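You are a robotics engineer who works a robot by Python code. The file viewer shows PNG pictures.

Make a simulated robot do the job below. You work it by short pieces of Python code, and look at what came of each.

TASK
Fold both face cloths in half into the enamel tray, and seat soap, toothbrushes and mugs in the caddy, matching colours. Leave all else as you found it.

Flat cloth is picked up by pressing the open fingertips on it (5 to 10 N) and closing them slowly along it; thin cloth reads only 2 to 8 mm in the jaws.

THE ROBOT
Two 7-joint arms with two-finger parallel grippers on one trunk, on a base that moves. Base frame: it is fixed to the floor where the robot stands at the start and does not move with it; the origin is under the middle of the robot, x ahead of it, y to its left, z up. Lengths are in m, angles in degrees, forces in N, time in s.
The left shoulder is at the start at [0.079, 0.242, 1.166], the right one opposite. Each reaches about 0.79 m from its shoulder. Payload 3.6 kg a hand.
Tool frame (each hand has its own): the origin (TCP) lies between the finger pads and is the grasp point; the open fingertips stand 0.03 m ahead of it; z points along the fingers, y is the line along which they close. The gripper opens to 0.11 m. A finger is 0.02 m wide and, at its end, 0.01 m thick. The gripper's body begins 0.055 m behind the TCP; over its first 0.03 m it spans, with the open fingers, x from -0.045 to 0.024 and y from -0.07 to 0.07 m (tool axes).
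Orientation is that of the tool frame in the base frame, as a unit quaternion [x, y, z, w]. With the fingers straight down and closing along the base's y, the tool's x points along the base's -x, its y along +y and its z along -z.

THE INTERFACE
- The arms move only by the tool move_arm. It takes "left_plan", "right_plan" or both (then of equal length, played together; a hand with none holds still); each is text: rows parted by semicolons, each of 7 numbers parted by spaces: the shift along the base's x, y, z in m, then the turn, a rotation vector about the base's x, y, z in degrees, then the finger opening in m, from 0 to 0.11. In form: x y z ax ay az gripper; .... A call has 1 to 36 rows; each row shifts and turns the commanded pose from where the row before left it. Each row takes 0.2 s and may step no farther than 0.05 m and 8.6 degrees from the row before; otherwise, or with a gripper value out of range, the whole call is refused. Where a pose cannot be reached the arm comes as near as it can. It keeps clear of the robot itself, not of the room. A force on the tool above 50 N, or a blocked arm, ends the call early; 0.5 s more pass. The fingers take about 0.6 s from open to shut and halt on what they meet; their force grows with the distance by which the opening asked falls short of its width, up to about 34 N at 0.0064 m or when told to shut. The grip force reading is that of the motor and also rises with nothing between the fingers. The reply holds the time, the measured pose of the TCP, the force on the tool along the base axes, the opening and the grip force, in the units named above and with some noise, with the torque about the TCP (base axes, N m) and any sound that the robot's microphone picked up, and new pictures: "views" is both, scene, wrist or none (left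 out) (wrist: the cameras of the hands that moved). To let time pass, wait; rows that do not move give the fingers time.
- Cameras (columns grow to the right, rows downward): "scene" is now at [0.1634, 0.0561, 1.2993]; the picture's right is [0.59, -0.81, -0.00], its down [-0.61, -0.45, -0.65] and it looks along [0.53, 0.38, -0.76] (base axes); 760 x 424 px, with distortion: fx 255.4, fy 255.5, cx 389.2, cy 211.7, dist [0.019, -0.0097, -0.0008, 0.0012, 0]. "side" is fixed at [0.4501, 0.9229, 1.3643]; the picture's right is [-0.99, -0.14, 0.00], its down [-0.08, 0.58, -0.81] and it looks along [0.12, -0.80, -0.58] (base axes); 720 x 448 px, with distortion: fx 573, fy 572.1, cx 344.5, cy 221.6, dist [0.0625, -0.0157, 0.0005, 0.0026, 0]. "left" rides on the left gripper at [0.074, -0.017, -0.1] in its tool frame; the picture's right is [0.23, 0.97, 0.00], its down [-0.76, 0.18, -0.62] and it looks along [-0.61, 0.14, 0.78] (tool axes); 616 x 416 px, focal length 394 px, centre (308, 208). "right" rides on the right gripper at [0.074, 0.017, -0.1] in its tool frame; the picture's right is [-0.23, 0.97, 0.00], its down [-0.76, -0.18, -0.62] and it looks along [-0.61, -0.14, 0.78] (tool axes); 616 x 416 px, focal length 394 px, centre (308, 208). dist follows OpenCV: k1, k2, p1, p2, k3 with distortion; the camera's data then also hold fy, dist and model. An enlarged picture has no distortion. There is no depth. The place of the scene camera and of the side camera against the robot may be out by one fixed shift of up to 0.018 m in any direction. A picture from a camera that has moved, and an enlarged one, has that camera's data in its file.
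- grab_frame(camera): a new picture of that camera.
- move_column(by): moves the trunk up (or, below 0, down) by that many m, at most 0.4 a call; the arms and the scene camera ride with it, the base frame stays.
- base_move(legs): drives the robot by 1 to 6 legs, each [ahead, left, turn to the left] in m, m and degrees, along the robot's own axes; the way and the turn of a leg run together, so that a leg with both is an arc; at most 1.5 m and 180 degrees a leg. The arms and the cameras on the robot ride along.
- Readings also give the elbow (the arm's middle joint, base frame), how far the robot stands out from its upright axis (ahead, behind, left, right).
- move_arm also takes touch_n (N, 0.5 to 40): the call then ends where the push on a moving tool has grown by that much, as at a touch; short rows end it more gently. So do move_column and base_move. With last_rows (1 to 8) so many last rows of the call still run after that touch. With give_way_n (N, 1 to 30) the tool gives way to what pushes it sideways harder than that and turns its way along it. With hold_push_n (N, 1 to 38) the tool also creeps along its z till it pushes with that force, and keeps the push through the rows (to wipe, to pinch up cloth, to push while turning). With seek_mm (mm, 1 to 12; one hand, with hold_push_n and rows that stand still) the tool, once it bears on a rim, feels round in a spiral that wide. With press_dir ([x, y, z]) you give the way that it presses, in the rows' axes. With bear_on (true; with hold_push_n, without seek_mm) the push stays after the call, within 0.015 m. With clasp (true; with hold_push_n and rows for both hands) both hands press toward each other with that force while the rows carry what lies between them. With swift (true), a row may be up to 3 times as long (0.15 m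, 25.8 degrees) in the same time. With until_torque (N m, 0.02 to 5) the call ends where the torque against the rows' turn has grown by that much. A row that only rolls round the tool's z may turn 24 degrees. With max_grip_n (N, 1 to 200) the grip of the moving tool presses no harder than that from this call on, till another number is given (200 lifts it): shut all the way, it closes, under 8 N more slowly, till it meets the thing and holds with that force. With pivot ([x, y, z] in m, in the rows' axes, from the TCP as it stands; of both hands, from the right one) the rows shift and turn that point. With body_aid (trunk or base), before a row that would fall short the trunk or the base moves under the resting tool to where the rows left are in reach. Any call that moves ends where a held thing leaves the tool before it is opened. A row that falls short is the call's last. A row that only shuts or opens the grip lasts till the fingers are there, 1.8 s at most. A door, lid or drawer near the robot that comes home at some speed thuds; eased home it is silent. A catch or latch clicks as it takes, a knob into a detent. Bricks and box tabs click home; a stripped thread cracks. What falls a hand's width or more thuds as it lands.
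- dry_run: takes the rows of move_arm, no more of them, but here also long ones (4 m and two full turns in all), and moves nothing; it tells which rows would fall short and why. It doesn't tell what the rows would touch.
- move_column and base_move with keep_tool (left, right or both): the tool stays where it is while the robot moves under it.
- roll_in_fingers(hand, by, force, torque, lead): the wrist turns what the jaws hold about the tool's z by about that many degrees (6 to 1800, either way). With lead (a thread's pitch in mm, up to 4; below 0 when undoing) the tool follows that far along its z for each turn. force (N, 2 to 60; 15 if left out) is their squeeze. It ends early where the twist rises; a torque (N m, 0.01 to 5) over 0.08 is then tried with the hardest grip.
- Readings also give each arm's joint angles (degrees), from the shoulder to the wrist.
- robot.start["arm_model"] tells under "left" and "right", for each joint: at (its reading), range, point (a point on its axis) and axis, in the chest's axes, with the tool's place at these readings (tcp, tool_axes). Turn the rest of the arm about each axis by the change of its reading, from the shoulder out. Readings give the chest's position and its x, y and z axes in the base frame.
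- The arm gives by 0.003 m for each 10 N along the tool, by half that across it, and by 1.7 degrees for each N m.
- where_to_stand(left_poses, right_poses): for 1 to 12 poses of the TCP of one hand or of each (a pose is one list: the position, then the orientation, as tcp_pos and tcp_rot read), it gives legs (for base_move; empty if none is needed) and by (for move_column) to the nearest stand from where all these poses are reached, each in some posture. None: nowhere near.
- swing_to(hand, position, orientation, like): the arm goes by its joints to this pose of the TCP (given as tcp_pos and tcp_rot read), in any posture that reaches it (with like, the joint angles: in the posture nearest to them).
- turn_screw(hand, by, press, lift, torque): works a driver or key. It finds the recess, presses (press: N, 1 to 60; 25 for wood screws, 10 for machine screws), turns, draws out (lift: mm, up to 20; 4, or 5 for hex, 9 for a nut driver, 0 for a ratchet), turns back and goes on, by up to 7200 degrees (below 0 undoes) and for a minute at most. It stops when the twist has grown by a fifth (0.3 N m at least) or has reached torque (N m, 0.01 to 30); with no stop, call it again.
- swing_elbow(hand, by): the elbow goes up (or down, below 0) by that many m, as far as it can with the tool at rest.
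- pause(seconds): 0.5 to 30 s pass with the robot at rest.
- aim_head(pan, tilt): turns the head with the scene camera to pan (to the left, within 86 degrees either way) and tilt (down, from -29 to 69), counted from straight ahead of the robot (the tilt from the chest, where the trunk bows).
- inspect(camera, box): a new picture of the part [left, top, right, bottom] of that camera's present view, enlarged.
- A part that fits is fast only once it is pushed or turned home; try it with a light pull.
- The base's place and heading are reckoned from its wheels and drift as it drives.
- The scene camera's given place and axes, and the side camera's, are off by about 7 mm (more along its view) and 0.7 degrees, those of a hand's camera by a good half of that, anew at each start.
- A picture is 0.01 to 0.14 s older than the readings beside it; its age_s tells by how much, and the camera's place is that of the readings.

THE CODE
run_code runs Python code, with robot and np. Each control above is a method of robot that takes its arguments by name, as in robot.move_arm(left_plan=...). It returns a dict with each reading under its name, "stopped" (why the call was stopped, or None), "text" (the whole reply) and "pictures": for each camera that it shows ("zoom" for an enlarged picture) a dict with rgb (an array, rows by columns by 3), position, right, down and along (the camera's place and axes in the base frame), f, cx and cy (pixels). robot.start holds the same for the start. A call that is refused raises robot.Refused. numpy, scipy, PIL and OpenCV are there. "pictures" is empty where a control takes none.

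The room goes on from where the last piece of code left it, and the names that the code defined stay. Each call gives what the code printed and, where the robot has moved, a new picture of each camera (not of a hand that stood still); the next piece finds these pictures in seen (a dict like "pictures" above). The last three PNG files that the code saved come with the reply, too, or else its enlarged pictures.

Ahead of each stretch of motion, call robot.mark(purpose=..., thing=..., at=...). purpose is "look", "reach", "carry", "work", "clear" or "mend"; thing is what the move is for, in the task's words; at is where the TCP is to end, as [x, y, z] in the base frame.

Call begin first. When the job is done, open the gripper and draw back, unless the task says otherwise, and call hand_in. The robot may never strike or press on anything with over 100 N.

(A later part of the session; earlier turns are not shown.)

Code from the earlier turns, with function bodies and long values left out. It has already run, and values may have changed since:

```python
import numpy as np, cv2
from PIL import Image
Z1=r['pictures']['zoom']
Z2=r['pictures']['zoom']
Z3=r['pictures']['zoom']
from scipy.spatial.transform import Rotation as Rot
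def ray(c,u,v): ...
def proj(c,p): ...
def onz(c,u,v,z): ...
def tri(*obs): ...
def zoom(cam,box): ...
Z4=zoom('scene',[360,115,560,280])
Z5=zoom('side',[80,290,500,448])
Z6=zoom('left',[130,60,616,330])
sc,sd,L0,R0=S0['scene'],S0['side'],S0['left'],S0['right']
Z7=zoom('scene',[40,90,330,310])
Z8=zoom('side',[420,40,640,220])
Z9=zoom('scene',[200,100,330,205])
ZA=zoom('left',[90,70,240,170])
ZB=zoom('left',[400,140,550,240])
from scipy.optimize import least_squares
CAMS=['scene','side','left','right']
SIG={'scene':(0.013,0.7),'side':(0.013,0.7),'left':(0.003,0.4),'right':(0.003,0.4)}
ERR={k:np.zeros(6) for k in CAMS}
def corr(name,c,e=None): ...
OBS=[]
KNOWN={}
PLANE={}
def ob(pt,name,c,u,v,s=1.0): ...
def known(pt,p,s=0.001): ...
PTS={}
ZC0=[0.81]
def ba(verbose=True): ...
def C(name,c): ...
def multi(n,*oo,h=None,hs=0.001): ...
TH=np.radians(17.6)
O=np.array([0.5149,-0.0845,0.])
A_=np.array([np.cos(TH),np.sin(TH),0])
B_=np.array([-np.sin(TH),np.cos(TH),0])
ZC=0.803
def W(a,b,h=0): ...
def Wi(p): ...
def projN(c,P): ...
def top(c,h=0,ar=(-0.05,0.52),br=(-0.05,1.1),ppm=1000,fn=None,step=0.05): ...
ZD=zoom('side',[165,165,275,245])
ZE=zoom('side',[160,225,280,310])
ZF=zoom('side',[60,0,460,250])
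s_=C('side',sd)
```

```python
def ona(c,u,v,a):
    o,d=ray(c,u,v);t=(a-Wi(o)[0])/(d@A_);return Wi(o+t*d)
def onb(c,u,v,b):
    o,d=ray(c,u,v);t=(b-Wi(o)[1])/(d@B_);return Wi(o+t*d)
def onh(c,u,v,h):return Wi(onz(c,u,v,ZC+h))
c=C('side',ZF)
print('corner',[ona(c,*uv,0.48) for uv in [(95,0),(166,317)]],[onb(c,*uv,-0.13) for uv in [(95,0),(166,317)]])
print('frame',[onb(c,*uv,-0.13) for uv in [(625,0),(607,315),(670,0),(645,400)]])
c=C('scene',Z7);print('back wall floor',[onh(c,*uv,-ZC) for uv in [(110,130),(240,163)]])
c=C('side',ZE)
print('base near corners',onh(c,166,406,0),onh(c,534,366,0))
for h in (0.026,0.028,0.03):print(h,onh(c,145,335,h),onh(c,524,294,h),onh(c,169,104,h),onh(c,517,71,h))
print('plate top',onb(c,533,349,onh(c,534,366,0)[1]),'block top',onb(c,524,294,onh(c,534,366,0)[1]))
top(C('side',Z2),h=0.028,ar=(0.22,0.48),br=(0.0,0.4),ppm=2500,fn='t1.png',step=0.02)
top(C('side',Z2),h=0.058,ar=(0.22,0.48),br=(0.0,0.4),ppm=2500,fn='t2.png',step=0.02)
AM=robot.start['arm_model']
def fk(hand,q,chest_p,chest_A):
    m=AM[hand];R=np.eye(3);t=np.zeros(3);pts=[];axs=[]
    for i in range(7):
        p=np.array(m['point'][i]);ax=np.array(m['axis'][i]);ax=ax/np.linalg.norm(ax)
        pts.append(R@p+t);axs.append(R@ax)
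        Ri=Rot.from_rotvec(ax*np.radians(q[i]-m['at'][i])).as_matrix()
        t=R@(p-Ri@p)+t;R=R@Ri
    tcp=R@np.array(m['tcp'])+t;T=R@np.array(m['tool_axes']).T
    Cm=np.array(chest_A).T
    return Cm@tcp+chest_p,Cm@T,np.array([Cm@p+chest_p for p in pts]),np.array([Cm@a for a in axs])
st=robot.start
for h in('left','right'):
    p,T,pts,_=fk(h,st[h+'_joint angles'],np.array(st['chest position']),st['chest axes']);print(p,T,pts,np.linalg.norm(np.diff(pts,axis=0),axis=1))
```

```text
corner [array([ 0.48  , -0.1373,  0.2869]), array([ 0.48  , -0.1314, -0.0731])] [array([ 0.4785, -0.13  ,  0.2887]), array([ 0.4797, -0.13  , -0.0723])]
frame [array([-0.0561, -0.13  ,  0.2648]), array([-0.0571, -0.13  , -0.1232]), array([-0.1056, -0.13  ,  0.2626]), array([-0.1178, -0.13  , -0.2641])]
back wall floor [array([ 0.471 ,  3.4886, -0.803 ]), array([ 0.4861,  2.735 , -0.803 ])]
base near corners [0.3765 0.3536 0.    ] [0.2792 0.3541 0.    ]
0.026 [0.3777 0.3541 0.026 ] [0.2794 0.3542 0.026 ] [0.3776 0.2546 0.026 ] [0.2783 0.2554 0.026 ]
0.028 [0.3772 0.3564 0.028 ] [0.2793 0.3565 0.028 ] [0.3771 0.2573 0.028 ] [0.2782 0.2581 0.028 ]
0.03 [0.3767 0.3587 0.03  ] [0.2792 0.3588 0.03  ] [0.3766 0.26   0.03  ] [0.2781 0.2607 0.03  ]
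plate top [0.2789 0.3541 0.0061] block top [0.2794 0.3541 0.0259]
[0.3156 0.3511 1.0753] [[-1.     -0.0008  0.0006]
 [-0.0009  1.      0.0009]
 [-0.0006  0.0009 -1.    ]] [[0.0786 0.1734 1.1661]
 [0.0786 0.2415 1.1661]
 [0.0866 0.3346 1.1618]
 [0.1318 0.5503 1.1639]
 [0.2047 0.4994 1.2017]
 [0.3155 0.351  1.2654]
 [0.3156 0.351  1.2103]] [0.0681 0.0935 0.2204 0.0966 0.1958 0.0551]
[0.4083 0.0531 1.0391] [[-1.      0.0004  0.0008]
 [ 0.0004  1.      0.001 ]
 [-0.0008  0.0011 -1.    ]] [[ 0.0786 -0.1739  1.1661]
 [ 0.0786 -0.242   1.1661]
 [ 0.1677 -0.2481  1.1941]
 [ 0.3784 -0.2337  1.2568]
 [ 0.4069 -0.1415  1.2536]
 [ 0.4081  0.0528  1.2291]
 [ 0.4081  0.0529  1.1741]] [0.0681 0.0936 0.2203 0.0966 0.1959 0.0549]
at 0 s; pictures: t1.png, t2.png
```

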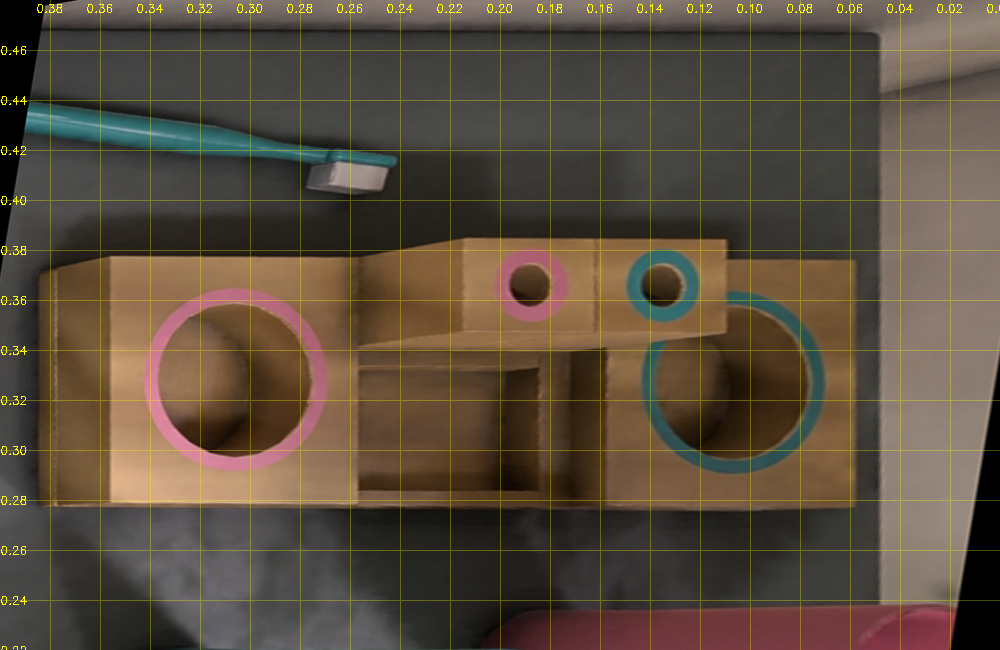

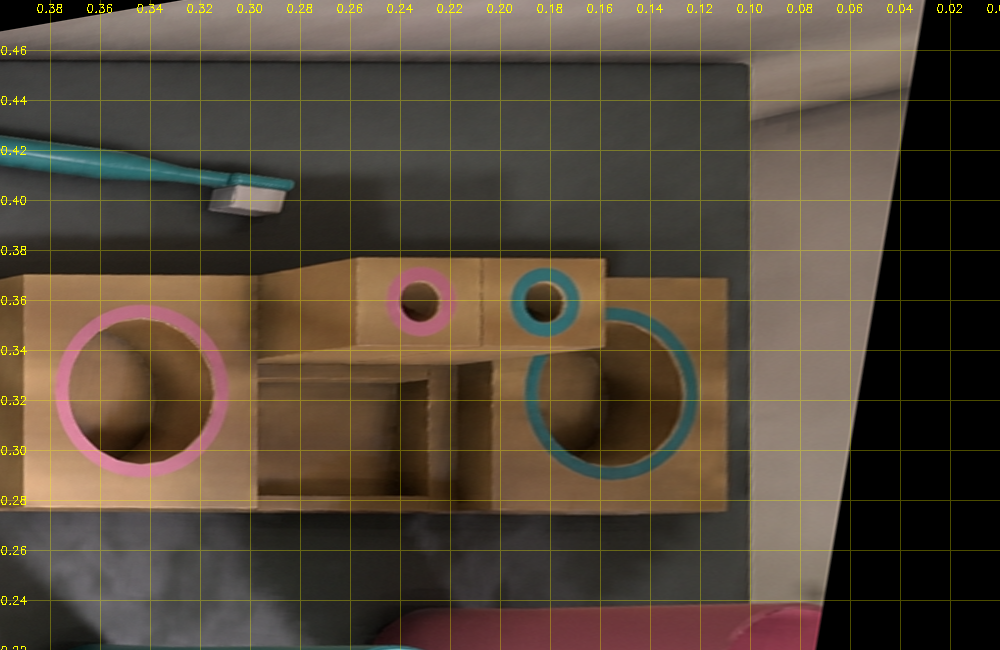

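```python
CF=np.array([A_,B_,[0,0,1.]]).T   # counter axes -> base
def ori(yaw=0,fwd=0,left=0):
    # fingers down, camera toward the robot, closing along b; yaw about z; then lean the fingers forward(+a) / to the left(+b)
    T=np.array([[-1,0,0],[0,1,0],[0,0,-1.]]).T
    R=Rot.from_rotvec([np.radians(left),0,0])*Rot.from_rotvec([0,-np.radians(fwd),0])*Rot.from_rotvec([0,0,np.radians(yaw)])
    return CF@R.as_matrix()@T
def chest(a,b,head=0,dz=0,pitch=9.46):
    th=TH+np.radians(head);Rz=Rot.from_rotvec([0,0,th]).as_matrix();p=W(a,b);p[2]=0
    return p+Rz@np.array([0.0594,0,1.1691+dz]),(Rz@Rot.from_rotvec([0,np.radians(pitch),0]).as_matrix()).T
def rodr(ax,an):
    K=np.array([[0,-ax[2],ax[1]],[ax[2],0,-ax[0]],[-ax[1],ax[0],0]]);return np.eye(3)+np.sin(an)*K+(1-np.cos(an))*K@K
AMp={h:(np.array(AM[h]['point']),np.array(AM[h]['axis'])/np.linalg.norm(AM[h]['axis'],axis=1)[:,None],np.array(AM[h]['at']),np.array(AM[h]['range'])) for h in AM}
def fk(hand,q,chest_p,chest_A):
    P,AX,at,_=AMp[hand];R=np.eye(3);t=np.zeros(3);pts=[];axs=[]
    for i in range(7):
        p=P[i];pts.append(R@p+t);axs.append(R@AX[i]);Ri=rodr(AX[i],np.radians(q[i]-at[i]));t=R@(p-Ri@p)+t;R=R@Ri
    Cm=np.array(chest_A).T
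    return Cm@(R@np.array(AM[hand]['tcp'])+t)+chest_p,Cm@R@np.array(AM[hand]['tool_axes']).T,np.array(pts)@Cm.T+chest_p,np.array(axs)@Cm.T
def ik(hand,p,T,ch,q0,it=60,center=0.0):
    q=np.array(q0,float);rg=AMp[hand][3]
    for k in range(it):
        pp,TT,pts,axs=fk(hand,q,*ch);e=np.r_[p-pp,0.2*Rot.from_matrix(T@TT.T).as_rotvec()]
        if np.linalg.norm(e)<3e-4 and (center==0 or k>10):break
        J=np.vstack([np.cross(axs,pp-pts).T,0.2*axs.T])
        act=np.ones(7)
        for _ in range(2):
            Ja=J*act;Jp=Ja.T@np.linalg.inv(Ja@Ja.T+1e-4*np.eye(6));dq=Jp@e
            if center:
                u=(q-rg.mean(1))/((rg[:,1]-rg[:,0])/2);dq+=(np.eye(7)-Jp@Ja)@(-center*u**5*act)
            dq=np.degrees(dq);dq*=min(1,15/max(abs(dq).max(),1e-9))
            bad=((q+dq<rg[:,0]+2)|(q+dq>rg[:,1]-2))
            if not bad.any():break
            act[bad]=0
        q=np.clip(q+dq,rg[:,0]+2,rg[:,1]-2)
    return q,np.linalg.norm(e),pts
def track(hand,q,poses,ch,pr=True):
    p0,T0,_,_=fk(hand,q,*ch);out=[]
    for p,T in poses:
        rv=Rot.from_matrix(T@T0.T).as_rotvec();n=int(max(np.linalg.norm(p-p0)/0.04,np.linalg.norm(rv)/0.15))+1;em=0
        for i in range(1,n+1):
            q,e,pts=ik(hand,p0+(p-p0)*i/n,Rot.from_rotvec(rv*i/n).as_matrix()@T0,ch,q,it=25,center=0.1);em=max(em,e)
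        p0,T0=p,T
        if pr:print(hand,np.round(q),'err %.4f max %.4f'%(e,em),'elbow',np.round(Wi(pts[3]),2))
        out.append((q,e,em,pts))
    return out
for a0,b0,dz in[(-0.26,0.72,0),(-0.26,0.72,-0.08)]:
  ch=chest(a0,b0,0,dz);print('stand',a0,b0,dz)
  for hand,off,yaw in(('left',0.095,-90),('right',-0.095,-90),('right',-0.095,90)):
    ps=[]
    for bc in(0.863,0.575):
        ps+=[(W(0.15,bc+off,0.03),ori(yaw)),(W(0.15,bc+off,0.17),ori(yaw)),(W(0.40,bc+off,0.13),ori(yaw,25)),(W(0.32,bc+off,0.04),ori(yaw,35))]
    print('yaw',yaw);track(hand,st[hand+'_joint angles'],ps,ch)
```

```text
stand -0.26 0.72 0
yaw -90
left [  66.   54.  -78.  118.   98. -103.    4.] err 0.0000 max 0.0001 elbow [-0.01  1.2   0.26]
left [  94.   58.  -84.  125.  126. -114.   14.] err 0.0000 max 0.0000 elbow [0.01 1.21 0.35]
left [ 83.  36. -75.  77.  85. -87. -23.] err 0.0000 max 0.0000 elbow [0.08 1.12 0.3 ]
left [ 66.  47. -76. 101.  56. -76.  -7.] err 0.0000 max 0.0000 elbow [0.02 1.17 0.24]
left [  76.    4.  -90.   91.  101. -108.   31.] err 0.0000 max 0.0000 elbow [0.11 0.96 0.24]
left [  99.    5.  -90.   97.  125. -110.   38.] err 0.0000 max 0.0000 elbow [0.13 0.96 0.36]
left [ 89. -11. -82.  41.  81. -87. -11.] err 0.0000 max 0.0000 elbow [0.12 0.88 0.31]
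left [ 75.   1. -89.  73.  59. -90.  16.] err 0.0000 max 0.0000 elbow [0.1  0.94 0.24]
yaw -90
right [  94.    1. -110.   91. -121.   83.  -22.] err 0.0000 max 0.0000 elbow [0.13 0.5  0.32]
right [ 111.    4. -102.   97. -108.   93.  -26.] err 0.0000 max 0.0000 elbow [0.13 0.49 0.42]
right [  99.  -11. -108.   41. -119.   75.  -53.] err 0.0000 max 0.0000 elbow [0.12 0.57 0.35]
right [  97.   -5. -121.   73. -143.   69.  -11.] err 0.0000 max 0.0000 elbow [0.13 0.53 0.34]
right [  95.   53. -114.  118. -128.   80.  -44.] err 0.0000 max 0.0000 elbow [0.03 0.25 0.34]
right [ 109.   58. -102.  125. -119.  101.  -55.] err 0.0000 max 0.0000 elbow [0.01 0.23 0.39]
right [ 100.   36. -102.   77. -125.   71.  -62.] err 0.0000 max 0.0000 elbow [0.09 0.32 0.36]
right [  89.   46. -108.  101. -157.   62.  -29.] err 0.0001 max 0.0001 elbow [0.05 0.27 0.31]
yaw 90
right [ 119.  -12. -138.   98. -100.   41. -168.] err 0.0542 max 0.0542 elbow [0.09 0.6  0.47]
right [ 135.    3. -125.  110. -100.   54. -168.] err 0.1052 max 0.1052 elbow [0.05 0.52 0.57]
right [ 131.  -21. -145.   71.  -85.   19. -168.] err 0.1442 max 0.1442 elbow [0.09 0.58 0.48]
right [ 113.  -20. -145.   74. -114.   44. -170.] err 0.0038 max 0.1549 elbow [0.11 0.59 0.4 ]
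right [ 115.   35. -145.  128. -143.   58. -170.] err 0.0679 max 0.0679 elbow [0.08 0.31 0.41]
right [ 142.   31. -145.  141. -124.   60. -170.] err 0.0921 max 0.0921 elbow [0.04 0.33 0.53]
right [ 121.   29. -145.   94. -144.   34. -170.] err 0.0717 max 0.0928 elbow [0.09 0.34 0.44]
right [ 113.   33. -145.  102. -158.   44. -170.] err 0.0107 max 0.0559 elbow [0.09 0.32 0.4 ]
stand -0.26 0.72 -0.08
yaw -90
left [  83.   57.  -83.  123.  113. -108.   10.] err 0.0000 max 0.0001 elbow [0.   1.21 0.23]
left [ 113.   57.  -91.  123.  141. -117.   15.] err 0.0000 max 0.0000 elbow [0.01 1.21 0.33]
left [ 95.  37. -79.  79.  96. -94. -20.] err 0.0000 max 0.0000 elbow [0.09 1.12 0.27]
left [ 79.  50. -79. 108.  69. -84.  -4.] err 0.0000 max 0.0000 elbow [0.03 1.18 0.21]
left [  91.    5.  -93.   96.  115. -106.   35.] err 0.0000 max 0.0000 elbow [0.13 0.96 0.24]
left [ 112.    5.  -89.   95.  138. -111.   37.] err 0.0000 max 0.0000 elbow [0.12 0.96 0.35]
left [ 98. -10. -81.  43.  91. -96.  -8.] err 0.0000 max 0.0000 elbow [0.12 0.88 0.28]
left [ 87.   2. -90.  80.  72. -98.  21.] err 0.0000 max 0.0000 elbow [0.12 0.95 0.21]
yaw -90
right [ 103.    3. -106.   96. -113.   88.  -24.] err 0.0000 max 0.0000 elbow [0.13 0.49 0.3 ]
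right [ 120.    5.  -98.   95. -101.   99.  -32.] err 0.0000 max 0.0000 elbow [0.11 0.48 0.39]
right [ 108.  -10. -106.   43. -115.   82.  -58.] err 0.0000 max 0.0000 elbow [0.12 0.56 0.32]
right [ 107.   -2. -117.   81. -136.   74.  -15.] err 0.0000 max 0.0000 elbow [0.13 0.52 0.31]
right [ 106.   56. -111.  123. -122.   90.  -49.] err 0.0000 max 0.0000 elbow [0.02 0.24 0.3 ]
right [ 120.   57.  -99.  123. -112.  111.  -61.] err 0.0000 max 0.0000 elbow [0.   0.23 0.35]
right [ 108.   37. -101.   79. -122.   80.  -68.] err 0.0000 max 0.0000 elbow [0.08 0.31 0.32]
right [ 100.   49. -107.  108. -149.   69.  -36.] err 0.0001 max 0.0001 elbow [0.04 0.26 0.28]
yaw 90
right [ 138.  -13. -140.  107.  -86.   31. -164.] err 0.0802 max 0.0802 elbow [0.09 0.53 0.43]
right [ 153.    6. -127.  113.  -86.   45. -164.] err 0.1445 max 0.1445 elbow [0.05 0.44 0.49]
right [ 137.  -14. -139.   78. -101.   26. -164.] err 0.1628 max 0.1628 elbow [0.04 0.6  0.46]
right [ 132.  -21. -145.   83.  -99.   32. -164.] err 0.0174 max 0.1337 elbow [0.09 0.59 0.4 ]
right [ 130.   32. -145.  138. -137.   62. -164.] err 0.0915 max 0.0915 elbow [0.07 0.33 0.4 ]
right [ 157.   29. -145.  142. -118.   57. -164.] err 0.1283 max 0.1283 elbow [-0.01  0.34  0.51]
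right [ 130.   32. -145.  100. -147.   36. -164.] err 0.0988 max 0.1246 elbow [0.07 0.33 0.4 ]
right [ 123.   36. -145.  111. -162.   48. -164.] err 0.0426 max 0.0839 elbow [0.07 0.31 0.36]
at 0 s; pictures: none, as the robot has not moved
```

```python
im=sc['rgb'].copy();c=C('scene',sc)
for t in np.linspace(0,2*np.pi,80):
    p=W(-0.26+0.31*np.cos(t),0.72+0.31*np.sin(t),-ZC);u,v=proj(c,p);cv2.circle(im,(int(u),int(v)),1,(255,0,0),-1)
Image.fromarray(im).resize((1140,636)).save('t1.png')
def quat(T):return Rot.from_matrix(T).as_quat()
def pose(p,T):return [float(x) for x in np.r_[p,quat(T)]]
lp=[];rp=[]
for bc in(0.863,0.575):
    for a,h,f in[(0.15,0.03,0),(0.15,0.17,0),(0.40,0.13,25),(0.32,0.04,35)]:
        lp.append(pose(W(a,bc+0.09,h),ori(-90,f)));rp.append(pose(W(a,bc-0.09,h),ori(-90,f)))
r=robot.where_to_stand(left_poses=lp,right_poses=rp);print(r['text'])
print(W(-0.26,0.72))
```

```text
legs: None
by: None
[0.0494 0.5232 0.803 ]
at 0 s; pictures: scene, side, t1.png
```

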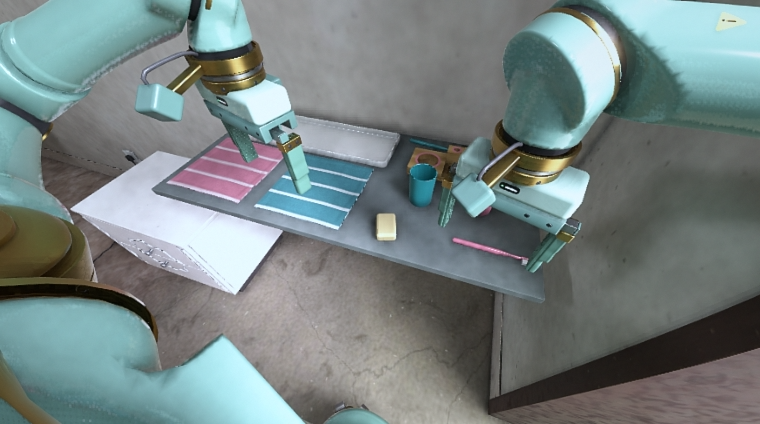

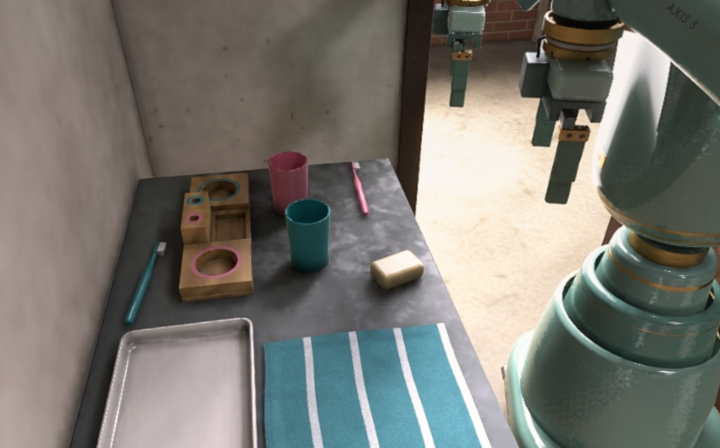

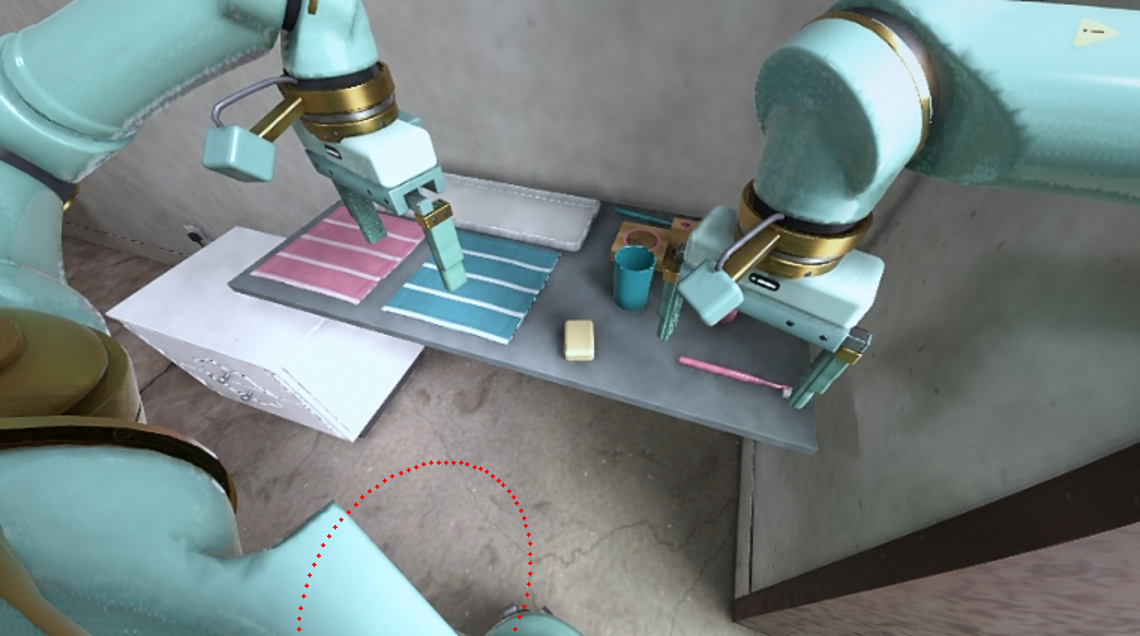

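```python
for s in (slice(0,4),slice(4,8),[0,4],[0,1,4,5],[0,1,3,4,5,7]):
    g=lambda l:[l[i] for i in (range(8)[s] if isinstance(s,slice) else s)]
    r=robot.where_to_stand(left_poses=g(lp),right_poses=g(rp));print(s,r['text'].replace('\n',' '))
```

```text
slice(0, 4, None) legs: [[0.15, 0.525, 0.0], [0.0, 0.0, 30.0]] by: 0.0
slice(4, 8, None) legs: [[0.3, 0.225, 0.0], [0.0, 0.0, 30.0]] by: 0.0
[0, 4] legs: [[0.225, 0.45, 0.0], [0.0, 0.0, 15.0]] by: 0.0
[0, 1, 4, 5] legs: [[0.15, 0.525, 0.0], [0.0, 0.0, 15.0]] by: 0.1
[0, 1, 3, 4, 5, 7] legs: [[0.15, 0.525, 0.0], [0.0, 0.0, 15.0]] by: 0.1
at 0 s; pictures: scene, side
```

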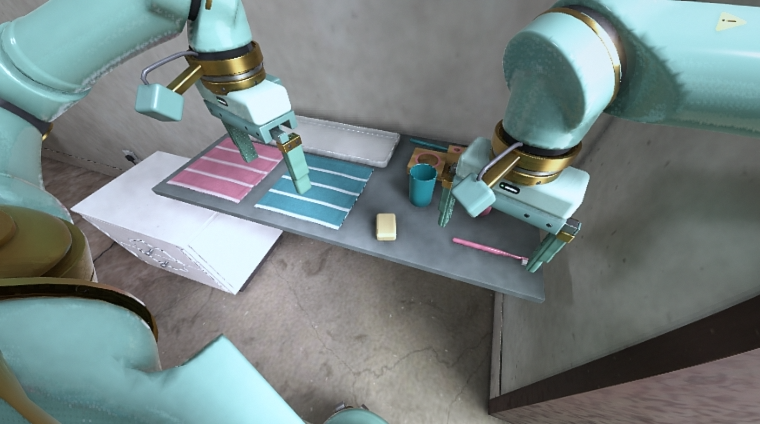

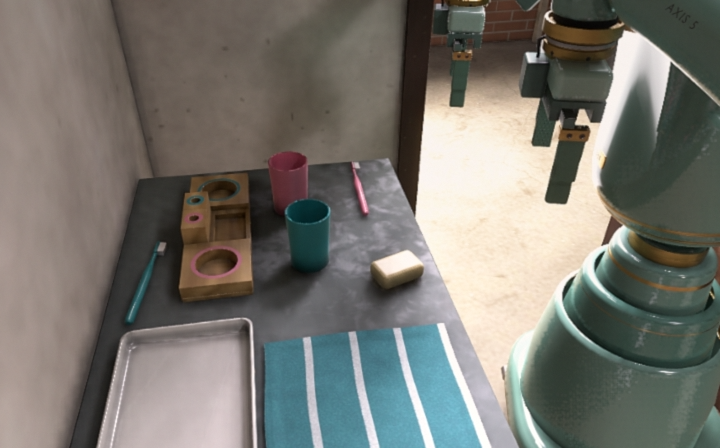

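```python
def leg(dx,dy,th):
    t=np.radians(th)
    if abs(t)<1e-6:return [dx,dy,0]
    v=Rot.from_rotvec([0,0,-t/2]).apply([dx,dy,0])/(np.sin(t/2)/(t/2));return [float(v[0]),float(v[1]),float(th)]
tgt=W(-0.25,0.78);lg=leg(tgt[0],tgt[1],17.6);print(tgt,lg)
robot.mark(purpose='reach',thing='pink face cloth',at=[float(x) for x in W(0.15,0.863,0.03)])
r=robot.base_move(legs=[lg]);print(r['text'])
r=robot.aim_head(pan=0,tilt=48);print(r['text']);last=r
```

```text
[0.0408 0.5834 0.803 ] [0.13003608941229194, 0.5725423244261576, 17.6]
t: 4.2
left_tcp_pos: [0.2328, 1.0216, 1.0742]
left_tcp_rot: [-0.158, 0.987, -0.001, -0.001]
left_wrist_force: [-0.7, -0.3, -0.3]
left_moment: [0.04, 0.0, 0.0]
left_finger_gap: 0.1098
left_finger_force: 0.2
left_joint angles: [71.0, 84.5, -36.9, 136.0, 160.5, -140.0, 107.1]
left_elbow: [-0.0068, 1.1518, 1.1598]
right_tcp_pos: [0.4132, 0.7669, 1.0381]
right_tcp_rot: [-0.156, 0.988, 0.0, 0.0]
right_wrist_force: [0.6, -0.6, -0.3]
right_moment: [-0.03, 0.01, -0.01]
right_finger_gap: 0.1099
right_finger_force: 0.1
right_joint angles: [116.9, 3.8, -97.0, 95.6, -103.7, 99.6, -120.9]
right_elbow: [0.4717, 0.4843, 1.2573]
trunk travel left (down, up): [-0.282, 0.481]
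robot x, y, heading: [0.0412, 0.592, 17.7]
stands out: [0.467, 0.277, 0.62, 0.303]
chest position: [0.0983, 0.6082, 1.1691]
chest axes: [[0.9381, 0.3049, -0.1644], [-0.3091, 0.951, 0.0], [0.1563, 0.0508, 0.9864]]
head pan, tilt: [36.1, 49.2]
t: 5.6
left_tcp_pos: [0.2327, 1.0217, 1.0741]
left_tcp_rot: [-0.158, 0.987, -0.001, -0.001]
left_wrist_force: [-0.1, -0.4, 0.1]
left_moment: [0.01, 0.0, -0.02]
left_finger_gap: 0.1098
left_finger_force: 0.1
left_joint angles: [71.0, 84.5, -36.9, 136.0, 160.5, -140.0, 107.1]
left_elbow: [-0.0068, 1.1518, 1.1598]
right_tcp_pos: [0.4132, 0.767, 1.0381]
right_tcp_rot: [-0.156, 0.988, 0.0, 0.0]
right_wrist_force: [-0.5, 0.0, 0.1]
right_moment: [-0.01, -0.03, 0.01]
right_finger_gap: 0.1099
right_finger_force: 0.0
right_joint angles: [116.9, 3.8, -97.0, 95.6, -103.7, 99.6, -120.9]
right_elbow: [0.4753, 0.4846, 1.2566]
trunk travel left (down, up): [-0.282, 0.481]
robot x, y, heading: [0.0412, 0.592, 17.7]
stands out: [0.467, 0.277, 0.62, 0.303]
chest position: [0.0982, 0.6083, 1.1691]
chest axes: [[0.9381, 0.3048, -0.1643], [-0.3091, 0.951, -0.0002], [0.1562, 0.051, 0.9864]]
head pan, tilt: [-0.1, 48.1]
at 6 s; pictures: scene, right, left, side
```

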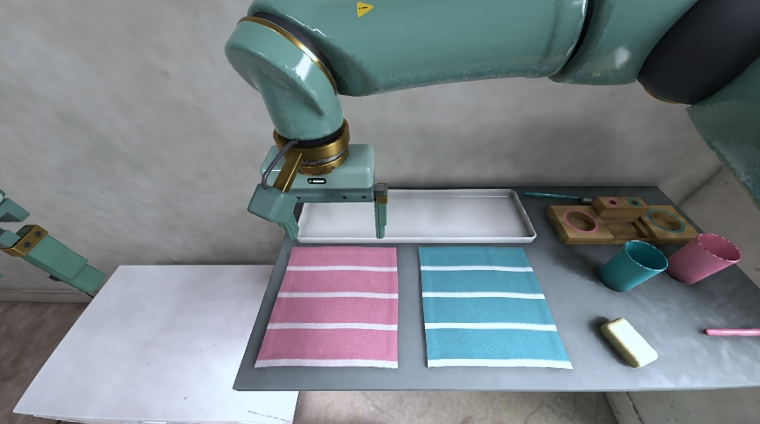

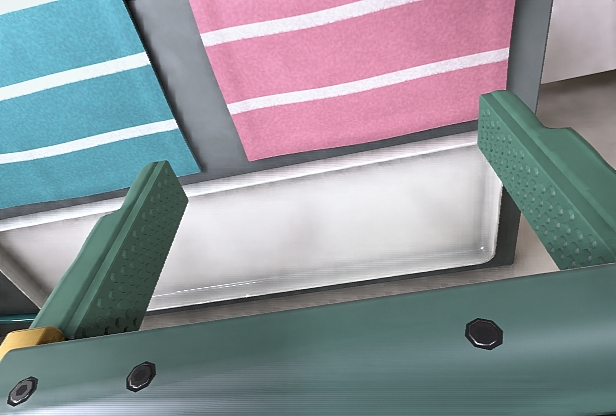

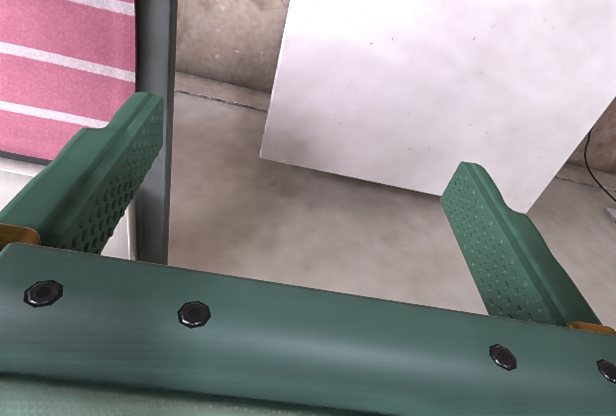

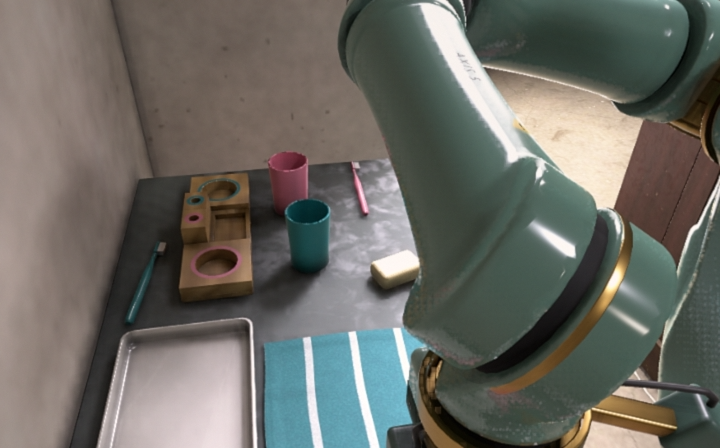

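```python
S1=dict(seen)
Y1=zoom('scene',[225,175,585,400]);Y2=zoom('scene',[510,170,760,310]);Y3=zoom('right',[140,0,560,320])
```

```text
at 6 s; pictures: 028_zoom.png, 029_zoom.png, 030_zoom.png
```

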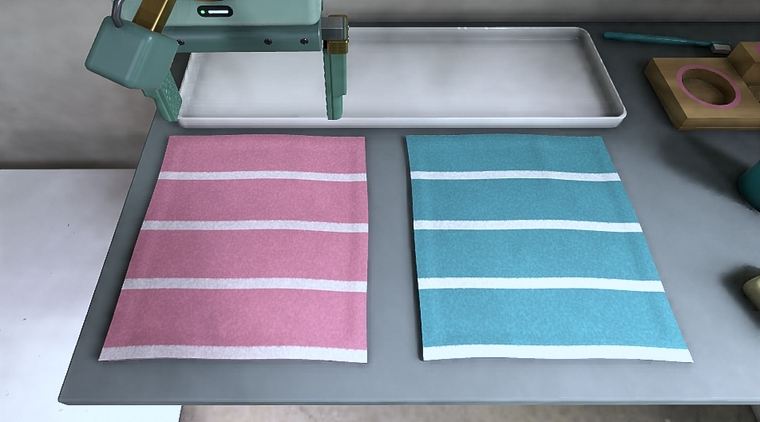

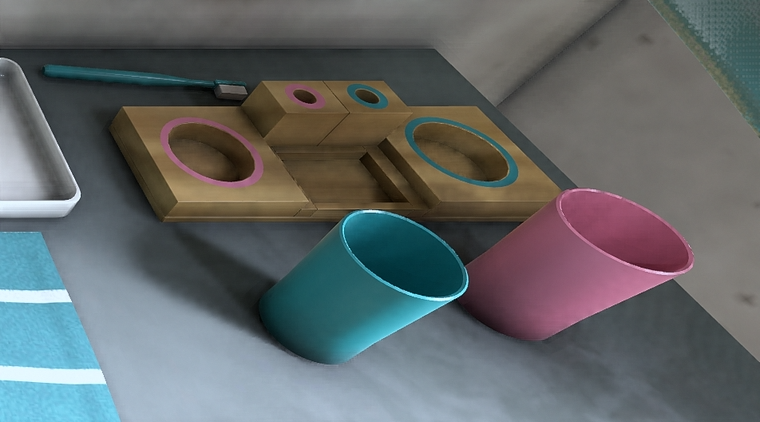

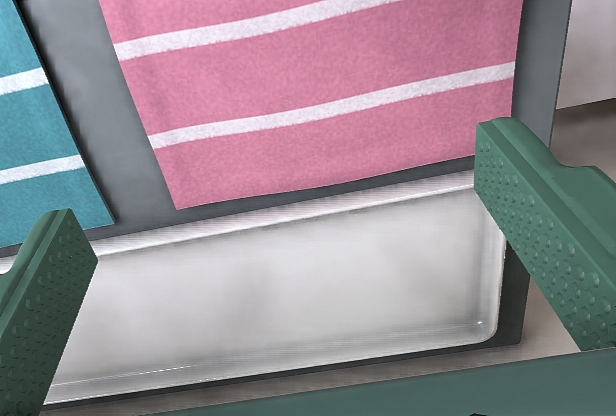

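```python
# stands: reported (x,y,heading) and fitted correction (dx,dy,dth)
STANDS={0:np.array([0,0,0.]),1:np.array([0.0412,0.592,17.7])};G={0:np.zeros(3),1:np.zeros(3)};CUR=1
FIX=np.zeros(3)
OBS=[o if len(o)==7 else o+(0,) for o in OBS]
def Rz(t):return np.array([[np.cos(t),-np.sin(t),0],[np.sin(t),np.cos(t),0],[0,0,1]])
def o2t(p,s=None,g=None):
    s=CUR if s is None else s;g=G[s] if g is None else g;c0=np.array([*STANDS[s][:2],0])
    return Rz(g[2])@(np.array(p)-c0)+c0+np.array([g[0],g[1],0])
def t2o(p,s=None):
    s=CUR if s is None else s;g=G[s];c0=np.array([*STANDS[s][:2],0])
    return Rz(-g[2])@(np.array(p)-c0-np.array([g[0],g[1],0]))+c0
def corr(name,c,e=None,s=None,g=None,fix=None):
    e=ERR[name] if e is None else e;s=CUR if s is None else s;g=G[s] if g is None else g;fix=FIX if fix is None else fix
    A=np.array([c['right'],c['down'],c['along']],float).T
    U,_,Vt=np.linalg.svd(A);A=U@Vt
    B=A@Rot.from_rotvec(e[3:]).as_matrix();p=np.array(c['position'])+A@e[:3]
    if name=='scene':p=p+Rz(np.radians(STANDS[s][2]))@fix
    if name!='side':p=o2t(p,s,g);B=Rz(g[2])@B
    d=dict(c);d['position']=p;d['right'],d['down'],d['along']=B.T
    return d
def C(name,c,s=None):return corr(name,c,s=s)
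def ob(pt,name,c,u,v,s=1.0,stand=None): OBS.append((pt,name,{k:v_ for k,v_ in c.items() if k!='rgb'},u,v,s,CUR if stand is None else stand))
def known(pt,p,s=0.001): KNOWN[pt]=(np.array(p,float),s,CUR)
KNOWN={k:(v if len(v)==3 else v+(0,)) for k,v in KNOWN.items()}
SIG['scene']=(0.006,0.7)
def ba(verbose=True,show=None):
    names=sorted({o[0] for o in OBS});ss=[s for s in STANDS if s];n0=28+3*len(ss)
    x0=[np.concatenate([ERR[k] for k in CAMS]),ZC0,FIX]+[G[s] for s in ss]
    for n in names:
        if n in PTS:p=PTS[n]
        elif n in KNOWN:p=KNOWN[n][0]
        else:
            oo=[(corr(o[1],o[2],s=o[6]),o[3],o[4]) for o in OBS if o[0]==n]
            p=onz(*oo[0],ZC0[0]+PLANE[n][0]) if n in PLANE else tri(*oo)[0]
        x0.append(p)
    x0=np.concatenate(x0)
    keys=[(o[1],o[6],tuple(o[2]['position']),tuple(o[2]['along']),tuple(o[2]['right'])) for o in OBS]
    def res(x,full=False):
        E={k:x[6*i:6*i+6] for i,k in enumerate(CAMS)};zc=x[24];fx=x[25:28];g={0:np.zeros(3)};g.update({s:x[28+3*i:31+3*i] for i,s in enumerate(ss)})
        P={n:x[n0+3*i:n0+3+3*i] for i,n in enumerate(names)};r=[];cache={}
        for k,(pt,name,c,u,v,s,stn) in zip(keys,OBS):
            if k not in cache:cache[k]=corr(name,c,E[name],stn,g[stn],fx)
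            d=dict(c);d.update({a:cache[k][a] for a in('position','right','down','along')})
            r+=list((proj(d,P[pt])-[u,v])/s)
        for k in CAMS: r+=list(E[k][:3]/SIG[k][0])+list(E[k][3:]/np.radians(SIG[k][1]))
        r+=list(fx/0.01)
        for s in ss:r+=list(g[s]/[0.015,0.015,0.02])
        for n,(p,s,stn) in KNOWN.items():
            if n in P:r+=list((P[n]-o2t(p,stn,g[stn]))/s)
        for n,(h,s) in PLANE.items():
            if n in P:r.append((P[n][2]-zc-h)/s)
        return (E,zc,P,r,fx,g) if full else np.array(r)
    so=least_squares(res,x0,x_scale=0.01,loss='soft_l1',f_scale=2,max_nfev=25,ftol=1e-5)
    E,zc,P,r,fx,g=res(so.x,True);ERR.update({k:v.copy() for k,v in E.items()});PTS.update({k:v.copy() for k,v in P.items()});ZC0[0]=zc;FIX[:]=fx;G.update({k:v.copy() for k,v in g.items()})
    if verbose:
        for k in CAMS:print(k,E[k][:3]*1000,np.degrees(E[k][3:]))
        print('zc',zc,'fix',fx,'G',{s:np.r_[G[s][:2]*1000,np.degrees(G[s][2])] for s in ss})
        for n in names:
            bad=[ (o[1],o[6],np.round(r[2*i:2*i+2],1).tolist()) for i,o in enumerate(OBS) if o[0]==n and np.hypot(*r[2*i:2*i+2])>1.8]
            if bad or (n not in KNOWN and (show is None or n in show)):print(n,Wi(P[n]),bad)
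multi('tNR',('scene',Y1,692,361,1.5));multi('tFR',('scene',Y1,601,136,1.5));multi('tNL',('scene',Y1,423,360,1.5));multi('pNR',('scene',Y1,367,362,1.5));multi('pNL',('scene',Y1,99,361,1.5))
multi('pFL',('scene',Y1,170,136,1.5));multi('pFR',('scene',Y1,365,137,1.5),('right',Y3,176,209,1),h=0.003);multi('tFL',('scene',Y1,406,136,1.5),('right',Y3,114,223,1),h=0.003)
multi('cNL',('scene',Y1,58,402,1.5));multi('cFR',('scene',Y2,436,49,1.5));multi('cFL',('right',Y3,521,344,1.5),h=0)
multi('tS1',('scene',Y1,663,287,1.5));multi('tS2',('scene',Y1,640,228,1.5));multi('tS3',('scene',Y1,618,177,1.5))
multi('pS3R',('scene',Y1,366,177,1.5),('right',Y3,151,142,1),h=0.003);multi('pS2R',('scene',Y1,368,228,1.5),('right',Y3,116,52,1),h=0.003)
multi('pS3L',('scene',Y1,158,176,1.5),('right',Y3,514,69,1),('left',S1['left'],135,77,1),h=0.003) if False else multi('pS3L',('scene',Y1,158,176,1.5),('right',Y3,514,69,1),h=0.003)
multi('tS3L',('scene',Y1,410,175,1.5),('right',Y3,81,161,1),h=0.003);multi('tS2L',('scene',Y1,414,225,1.5),('right',Y3,45,75,1),h=0.003)
multi('pring',('scene',Y2,211,152,1.5));multi('phole',('scene',Y2,305,96,1));multi('thole',('scene',Y2,366,96,1),('side',ZD,221,198,2));multi('tmug',('scene',Y2,403,254,2.5))
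multi('k1',('scene',Y2,165,220,1.5),('side',ZE,534,366,3),h=0);multi('k2',('scene',Y2,176,202,1.5),('side',ZE,524,294,3));multi('k3',('scene',Y2,123,107,1.5),('side',ZE,145,335,3))
multi('k4',('scene',Y2,262,81,1.5),('side',ZD,139,359,3));multi('k5',('scene',Y2,383,81,1.5),('side',ZD,163,158,3));multi('k6',('scene',Y2,410,113,1.5),('side',ZD,289,148,3));multi('k7',('scene',Y2,284,113,1.5),('side',ZD,275,346,3))
multi('k8',('scene',Y2,477,107,1.5),('side',ZD,200,70,3))
multi('pmug',('scene',Y2,625,231,2.5),('side',Z1,386,66,1.5))
import time;t=time.time();ba();print(time.time()-t)
for uv in[(135,77),(135,9),(105,123)]:print([onh(C('left',S1['left']),*uv,0.003)])
```

```text
scene [16.1829  0.0042  1.5149] [0.4742 0.3723 0.475 ]
side [-4.538  -4.7649  3.0007] [ 0.0429 -0.18    0.1829]
left [-1.3265 -0.6347  0.269 ] [ 0.0737 -0.0571  0.0189]
right [-3.4682 -2.6899  3.7115] [ 0.0388 -0.0984 -0.1191]
zc 0.8027060141350598 fix [ 0.0005 -0.0003 -0.004 ] G {1: array([  1.5164, -11.9879,   0.0844])}
cFL [ 0.4797  1.0086 -0.0003] []
cFR [ 0.4789 -0.0017 -0.0003] []
cNL [ 0.0019  1.008  -0.0005] []
ccorner [ 0.0008 -0.0001 -0.0006] []
k1 [ 0.28    0.3515 -0.0004] [('scene', 1, [-1.4, 1.2])]
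k2 [0.2798 0.3547 0.0264] []
k3 [0.3784 0.3531 0.0259] []
k4 [0.3781 0.2543 0.0564] []
k5 [0.3774 0.1565 0.0572] []
k6 [0.3412 0.1598 0.0585] []
k7 [0.3422 0.257  0.0577] []
k8 [0.3767 0.0562 0.0269] []
pFL [0.2718 0.9798 0.0027] []
pFR [0.2687 0.7416 0.0027] []
pNL [0.0321 0.983  0.003 ] []
pNR [0.03   0.7437 0.0022] []
pS2R [0.1535 0.7407 0.0027] []
pS3L [0.2172 0.9792 0.0027] []
pS3R [0.2139 0.7415 0.0027] []
pbutt [0.084  0.1909 0.0045] []
phead [0.0778 0.0178 0.0075] []
phole [0.3598 0.2304 0.0575] []
pmug [0.2068 0.1418 0.0928] []
pring [0.3291 0.3038 0.0261] []
tFL [0.2703 0.6914 0.0027] []
tFR [0.2684 0.4527 0.0027] []
tNL [0.032  0.6949 0.0028] []
tNR [0.0294 0.4561 0.0026] []
tS1 [0.0928 0.455  0.0031] []
tS2 [0.1533 0.4519 0.0027] []
tS2L [0.1567 0.6917 0.0027] []
tS3 [0.2134 0.4522 0.0031] []
tS3L [0.2165 0.6891 0.0029] []
tbutt [0.4457 0.3878 0.0051] []
thole [0.3596 0.1823 0.0582] []
tmug [0.1905 0.2932 0.0935] []
6.010846853256226
[array([0.1587, 0.9816, 0.003 ])]
[array([0.0982, 0.9833, 0.003 ])]
[array([0.2149, 0.9505, 0.003 ])]
at 6 s; pictures: none, as the robot has not moved
```

```python
a=top(C('scene',Y1),h=0.02,ar=(0.22,0.5),br=(0.38,1.04),ppm=1600)
b=top(C('right',S1['right']),h=0.02,ar=(0.22,0.5),br=(0.38,1.04),ppm=1600)
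c=top(C('side',Z5),h=0.02,ar=(0.22,0.5),br=(0.38,1.04),ppm=1600)
Image.fromarray(np.vstack([a,b,c])).save('t1.png')
top(C('scene',Y1),h=0.003,ar=(0,0.3),br=(0.42,1.02),ppm=1800,fn='t2.png',step=0.02);
```

```text
at 6 s; pictures: t1.png, t2.png
```

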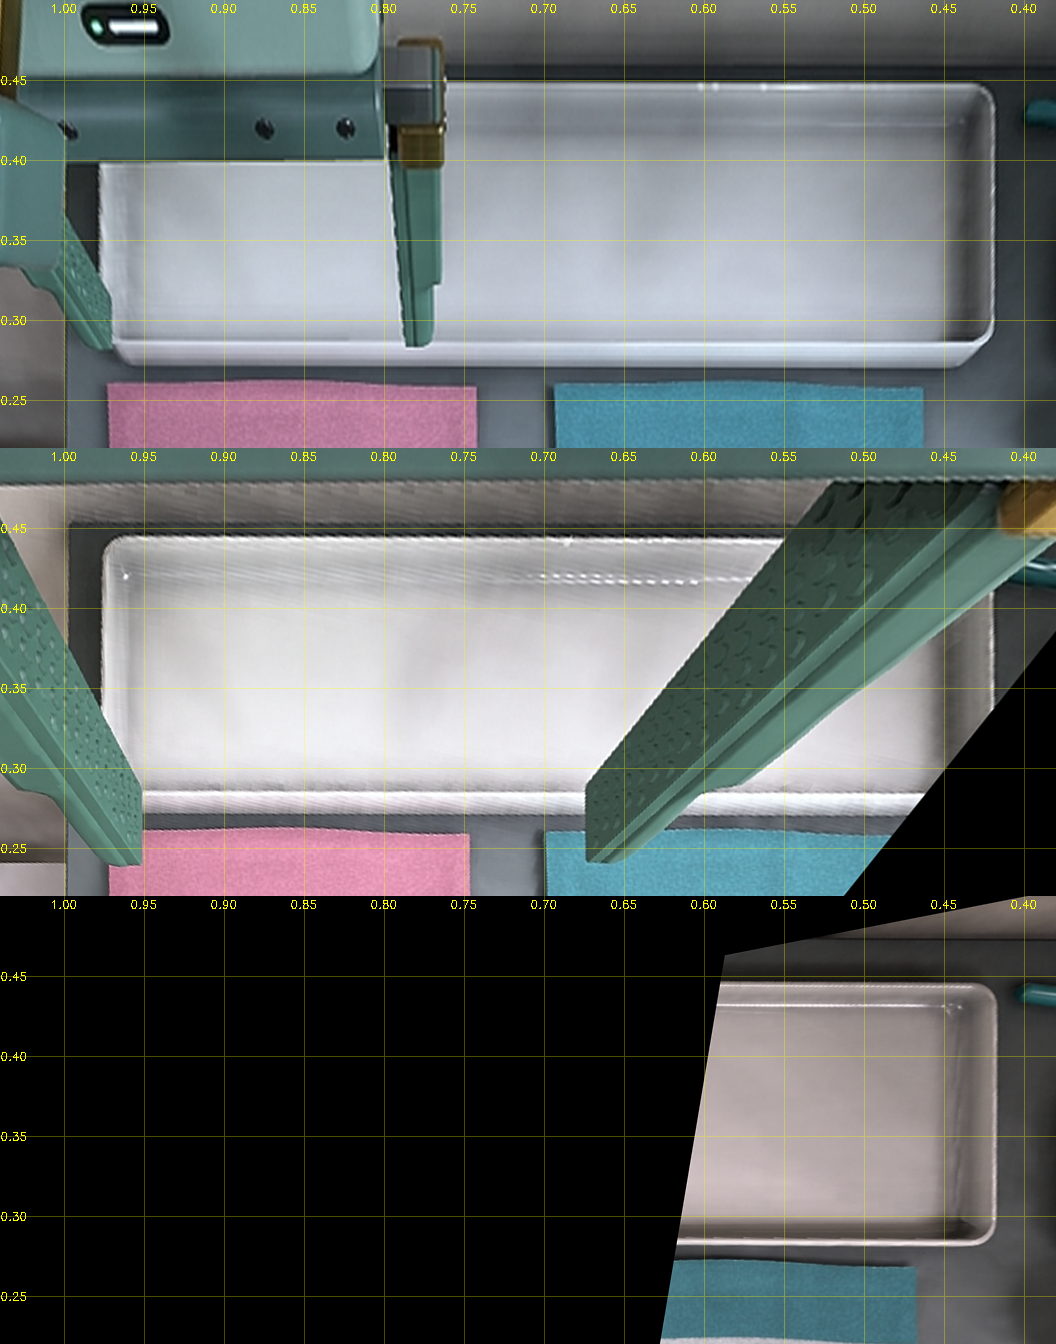

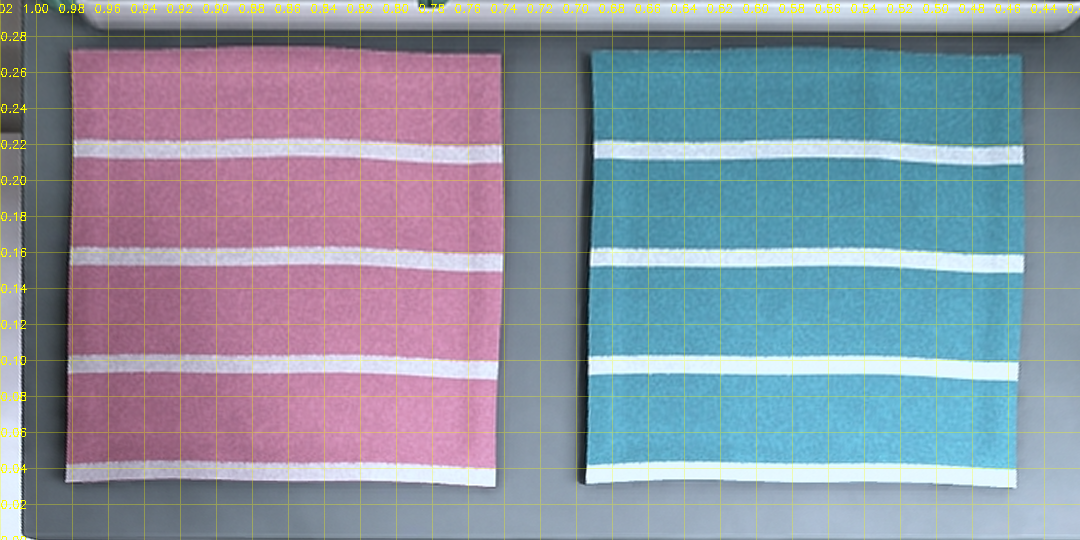

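```python
from scipy.interpolate import PchipInterpolator
from scipy.spatial.transform import Slerp
def cur(hand,r=None):
    r=last if r is None else r
    return o2t(r[hand+'_tcp_pos']),Rz(G[CUR][2])@Rot.from_quat(r[hand+'_tcp_rot']).as_matrix()
GR={'left':0.11,'right':0.11}
def plan(wps,v=0.04,w=7.5,ease=True,start=None,n=None):
    # wps: {hand:[(p,T,g),...]} equal counts; returns {hand:[(p,T,g) per row]}
    K={h:[((cur(h)+(GR[h],)) if start is None else start[h])]+list(wps[h]) for h in wps};m=len(next(iter(K.values())))
    vs=v if np.iterable(v) else [v]*(m-1)
    seg=[max(max(np.linalg.norm(K[h][i+1][0]-K[h][i][0])/vs[i],np.degrees(Rot.from_matrix(K[h][i+1][1]@K[h][i][1].T).magnitude())/w,abs(K[h][i+1][2]-K[h][i][2])/0.03,0.05) for h in K) for i in range(m-1)]
    s=np.r_[0,np.cumsum(seg)];N=n or int(np.ceil(s[-1]+(1 if ease else 0)))
    while True:
        wt=np.ones(N)
        if ease and N>=3:wt[0]=wt[-1]=0.5
        t=np.clip(np.r_[0,np.cumsum(wt)]/wt.sum()*s[-1],0,s[-1]);out={};ok=True
        for h in K:
            P=PchipInterpolator(s,np.array([k[0] for k in K[h]]))(t);R=Slerp(s,Rot.from_matrix([k[1] for k in K[h]]))(t);g=np.interp(t,s,[k[2] for k in K[h]])
            if np.linalg.norm(np.diff(P,axis=0),axis=1).max()>0.049 or np.degrees((R[1:]*R[:-1].inv()).magnitude()).max()>8.5:ok=False
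            out[h]=list(zip(P,R.as_matrix(),g))
        if ok:return out
        N+=1
def txt(seq):
    rows=[];Ri=Rz(-G[CUR][2])
    for (p0,T0,_),(p1,T1,g) in zip(seq[:-1],seq[1:]):
        d=Ri@(p1-p0);rv=Ri@np.degrees(Rot.from_matrix(T1@T0.T).as_rotvec())
        rows.append('%.5f %.5f %.5f %.3f %.3f %.3f %.4f'%(*d,*rv,min(max(g,0),0.11)))
    return '; '.join(rows)
def rep(r):
    print('t',r['t'],'stopped:',r['stopped'])
    for h in('left','right'):
        p,T=cur(h,r);print(h,'abh',Wi(p),'z',np.round(CF.T@T[:,2],3),'F',np.round(CF.T@np.array(r[h+'_wrist_force']),1),'gap',r[h+'_finger_gap'],'gf',r[h+'_finger_force'],'q',np.round(r[h+'_joint angles']),'elb',np.round(Wi(o2t(r[h+'_elbow'])),2))
    known_keys=('t:','left_','right_','trunk','robot x','stands','chest','head')
    ex=[l for l in r['text'].split('\n') if not l.startswith(known_keys)]
    if ex:print('\n'.join(ex))
def run(pl,hold=0,**kw):
    global last
    a={h+'_plan':txt(pl[h]+[pl[h][-1]]*hold) for h in pl};kw.setdefault('views','none')
    last=robot.move_arm(**a,**kw)
    for h in pl:GR[h]=float(pl[h][-1][2])
    rep(last);return last
def dry(pl):
    r=robot.dry_run(**{h+'_plan':txt(pl[h]) for h in pl});print(r['text']);return r
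def dryw(wps):
    return dry({h:[cur(h)+(GR[h],)]+list(wps[h]) for h in wps})
def mark(purpose,thing,p):robot.mark(purpose=purpose,thing=thing,at=[round(float(x),4) for x in t2o(p)])
def both(a,bc,h,f,g,half=0.09,da=0.0):return {'left':(W(a+da,bc+half,h),ori(-90,f),g),'right':(W(a-da,bc-half,h),ori(-90,f),g)}
def seq(*L):return {h:[x[h] for x in L] for h in L[0]}
dryw(seq(both(0.152,0.8615,0.12,0,0.05),both(0.152,0.8615,0.033,0,0.05),both(0.152,0.8615,0.17,0,0.05),both(0.41,0.828,0.15,20,0.05),both(0.40,0.828,0.115,20,0.05),both(0.315,0.828,0.04,40,0.05),both(0.25,0.828,0.12,40,0.05)));
```

```text
every row is in reach
at 6 s; pictures: scene, side
```

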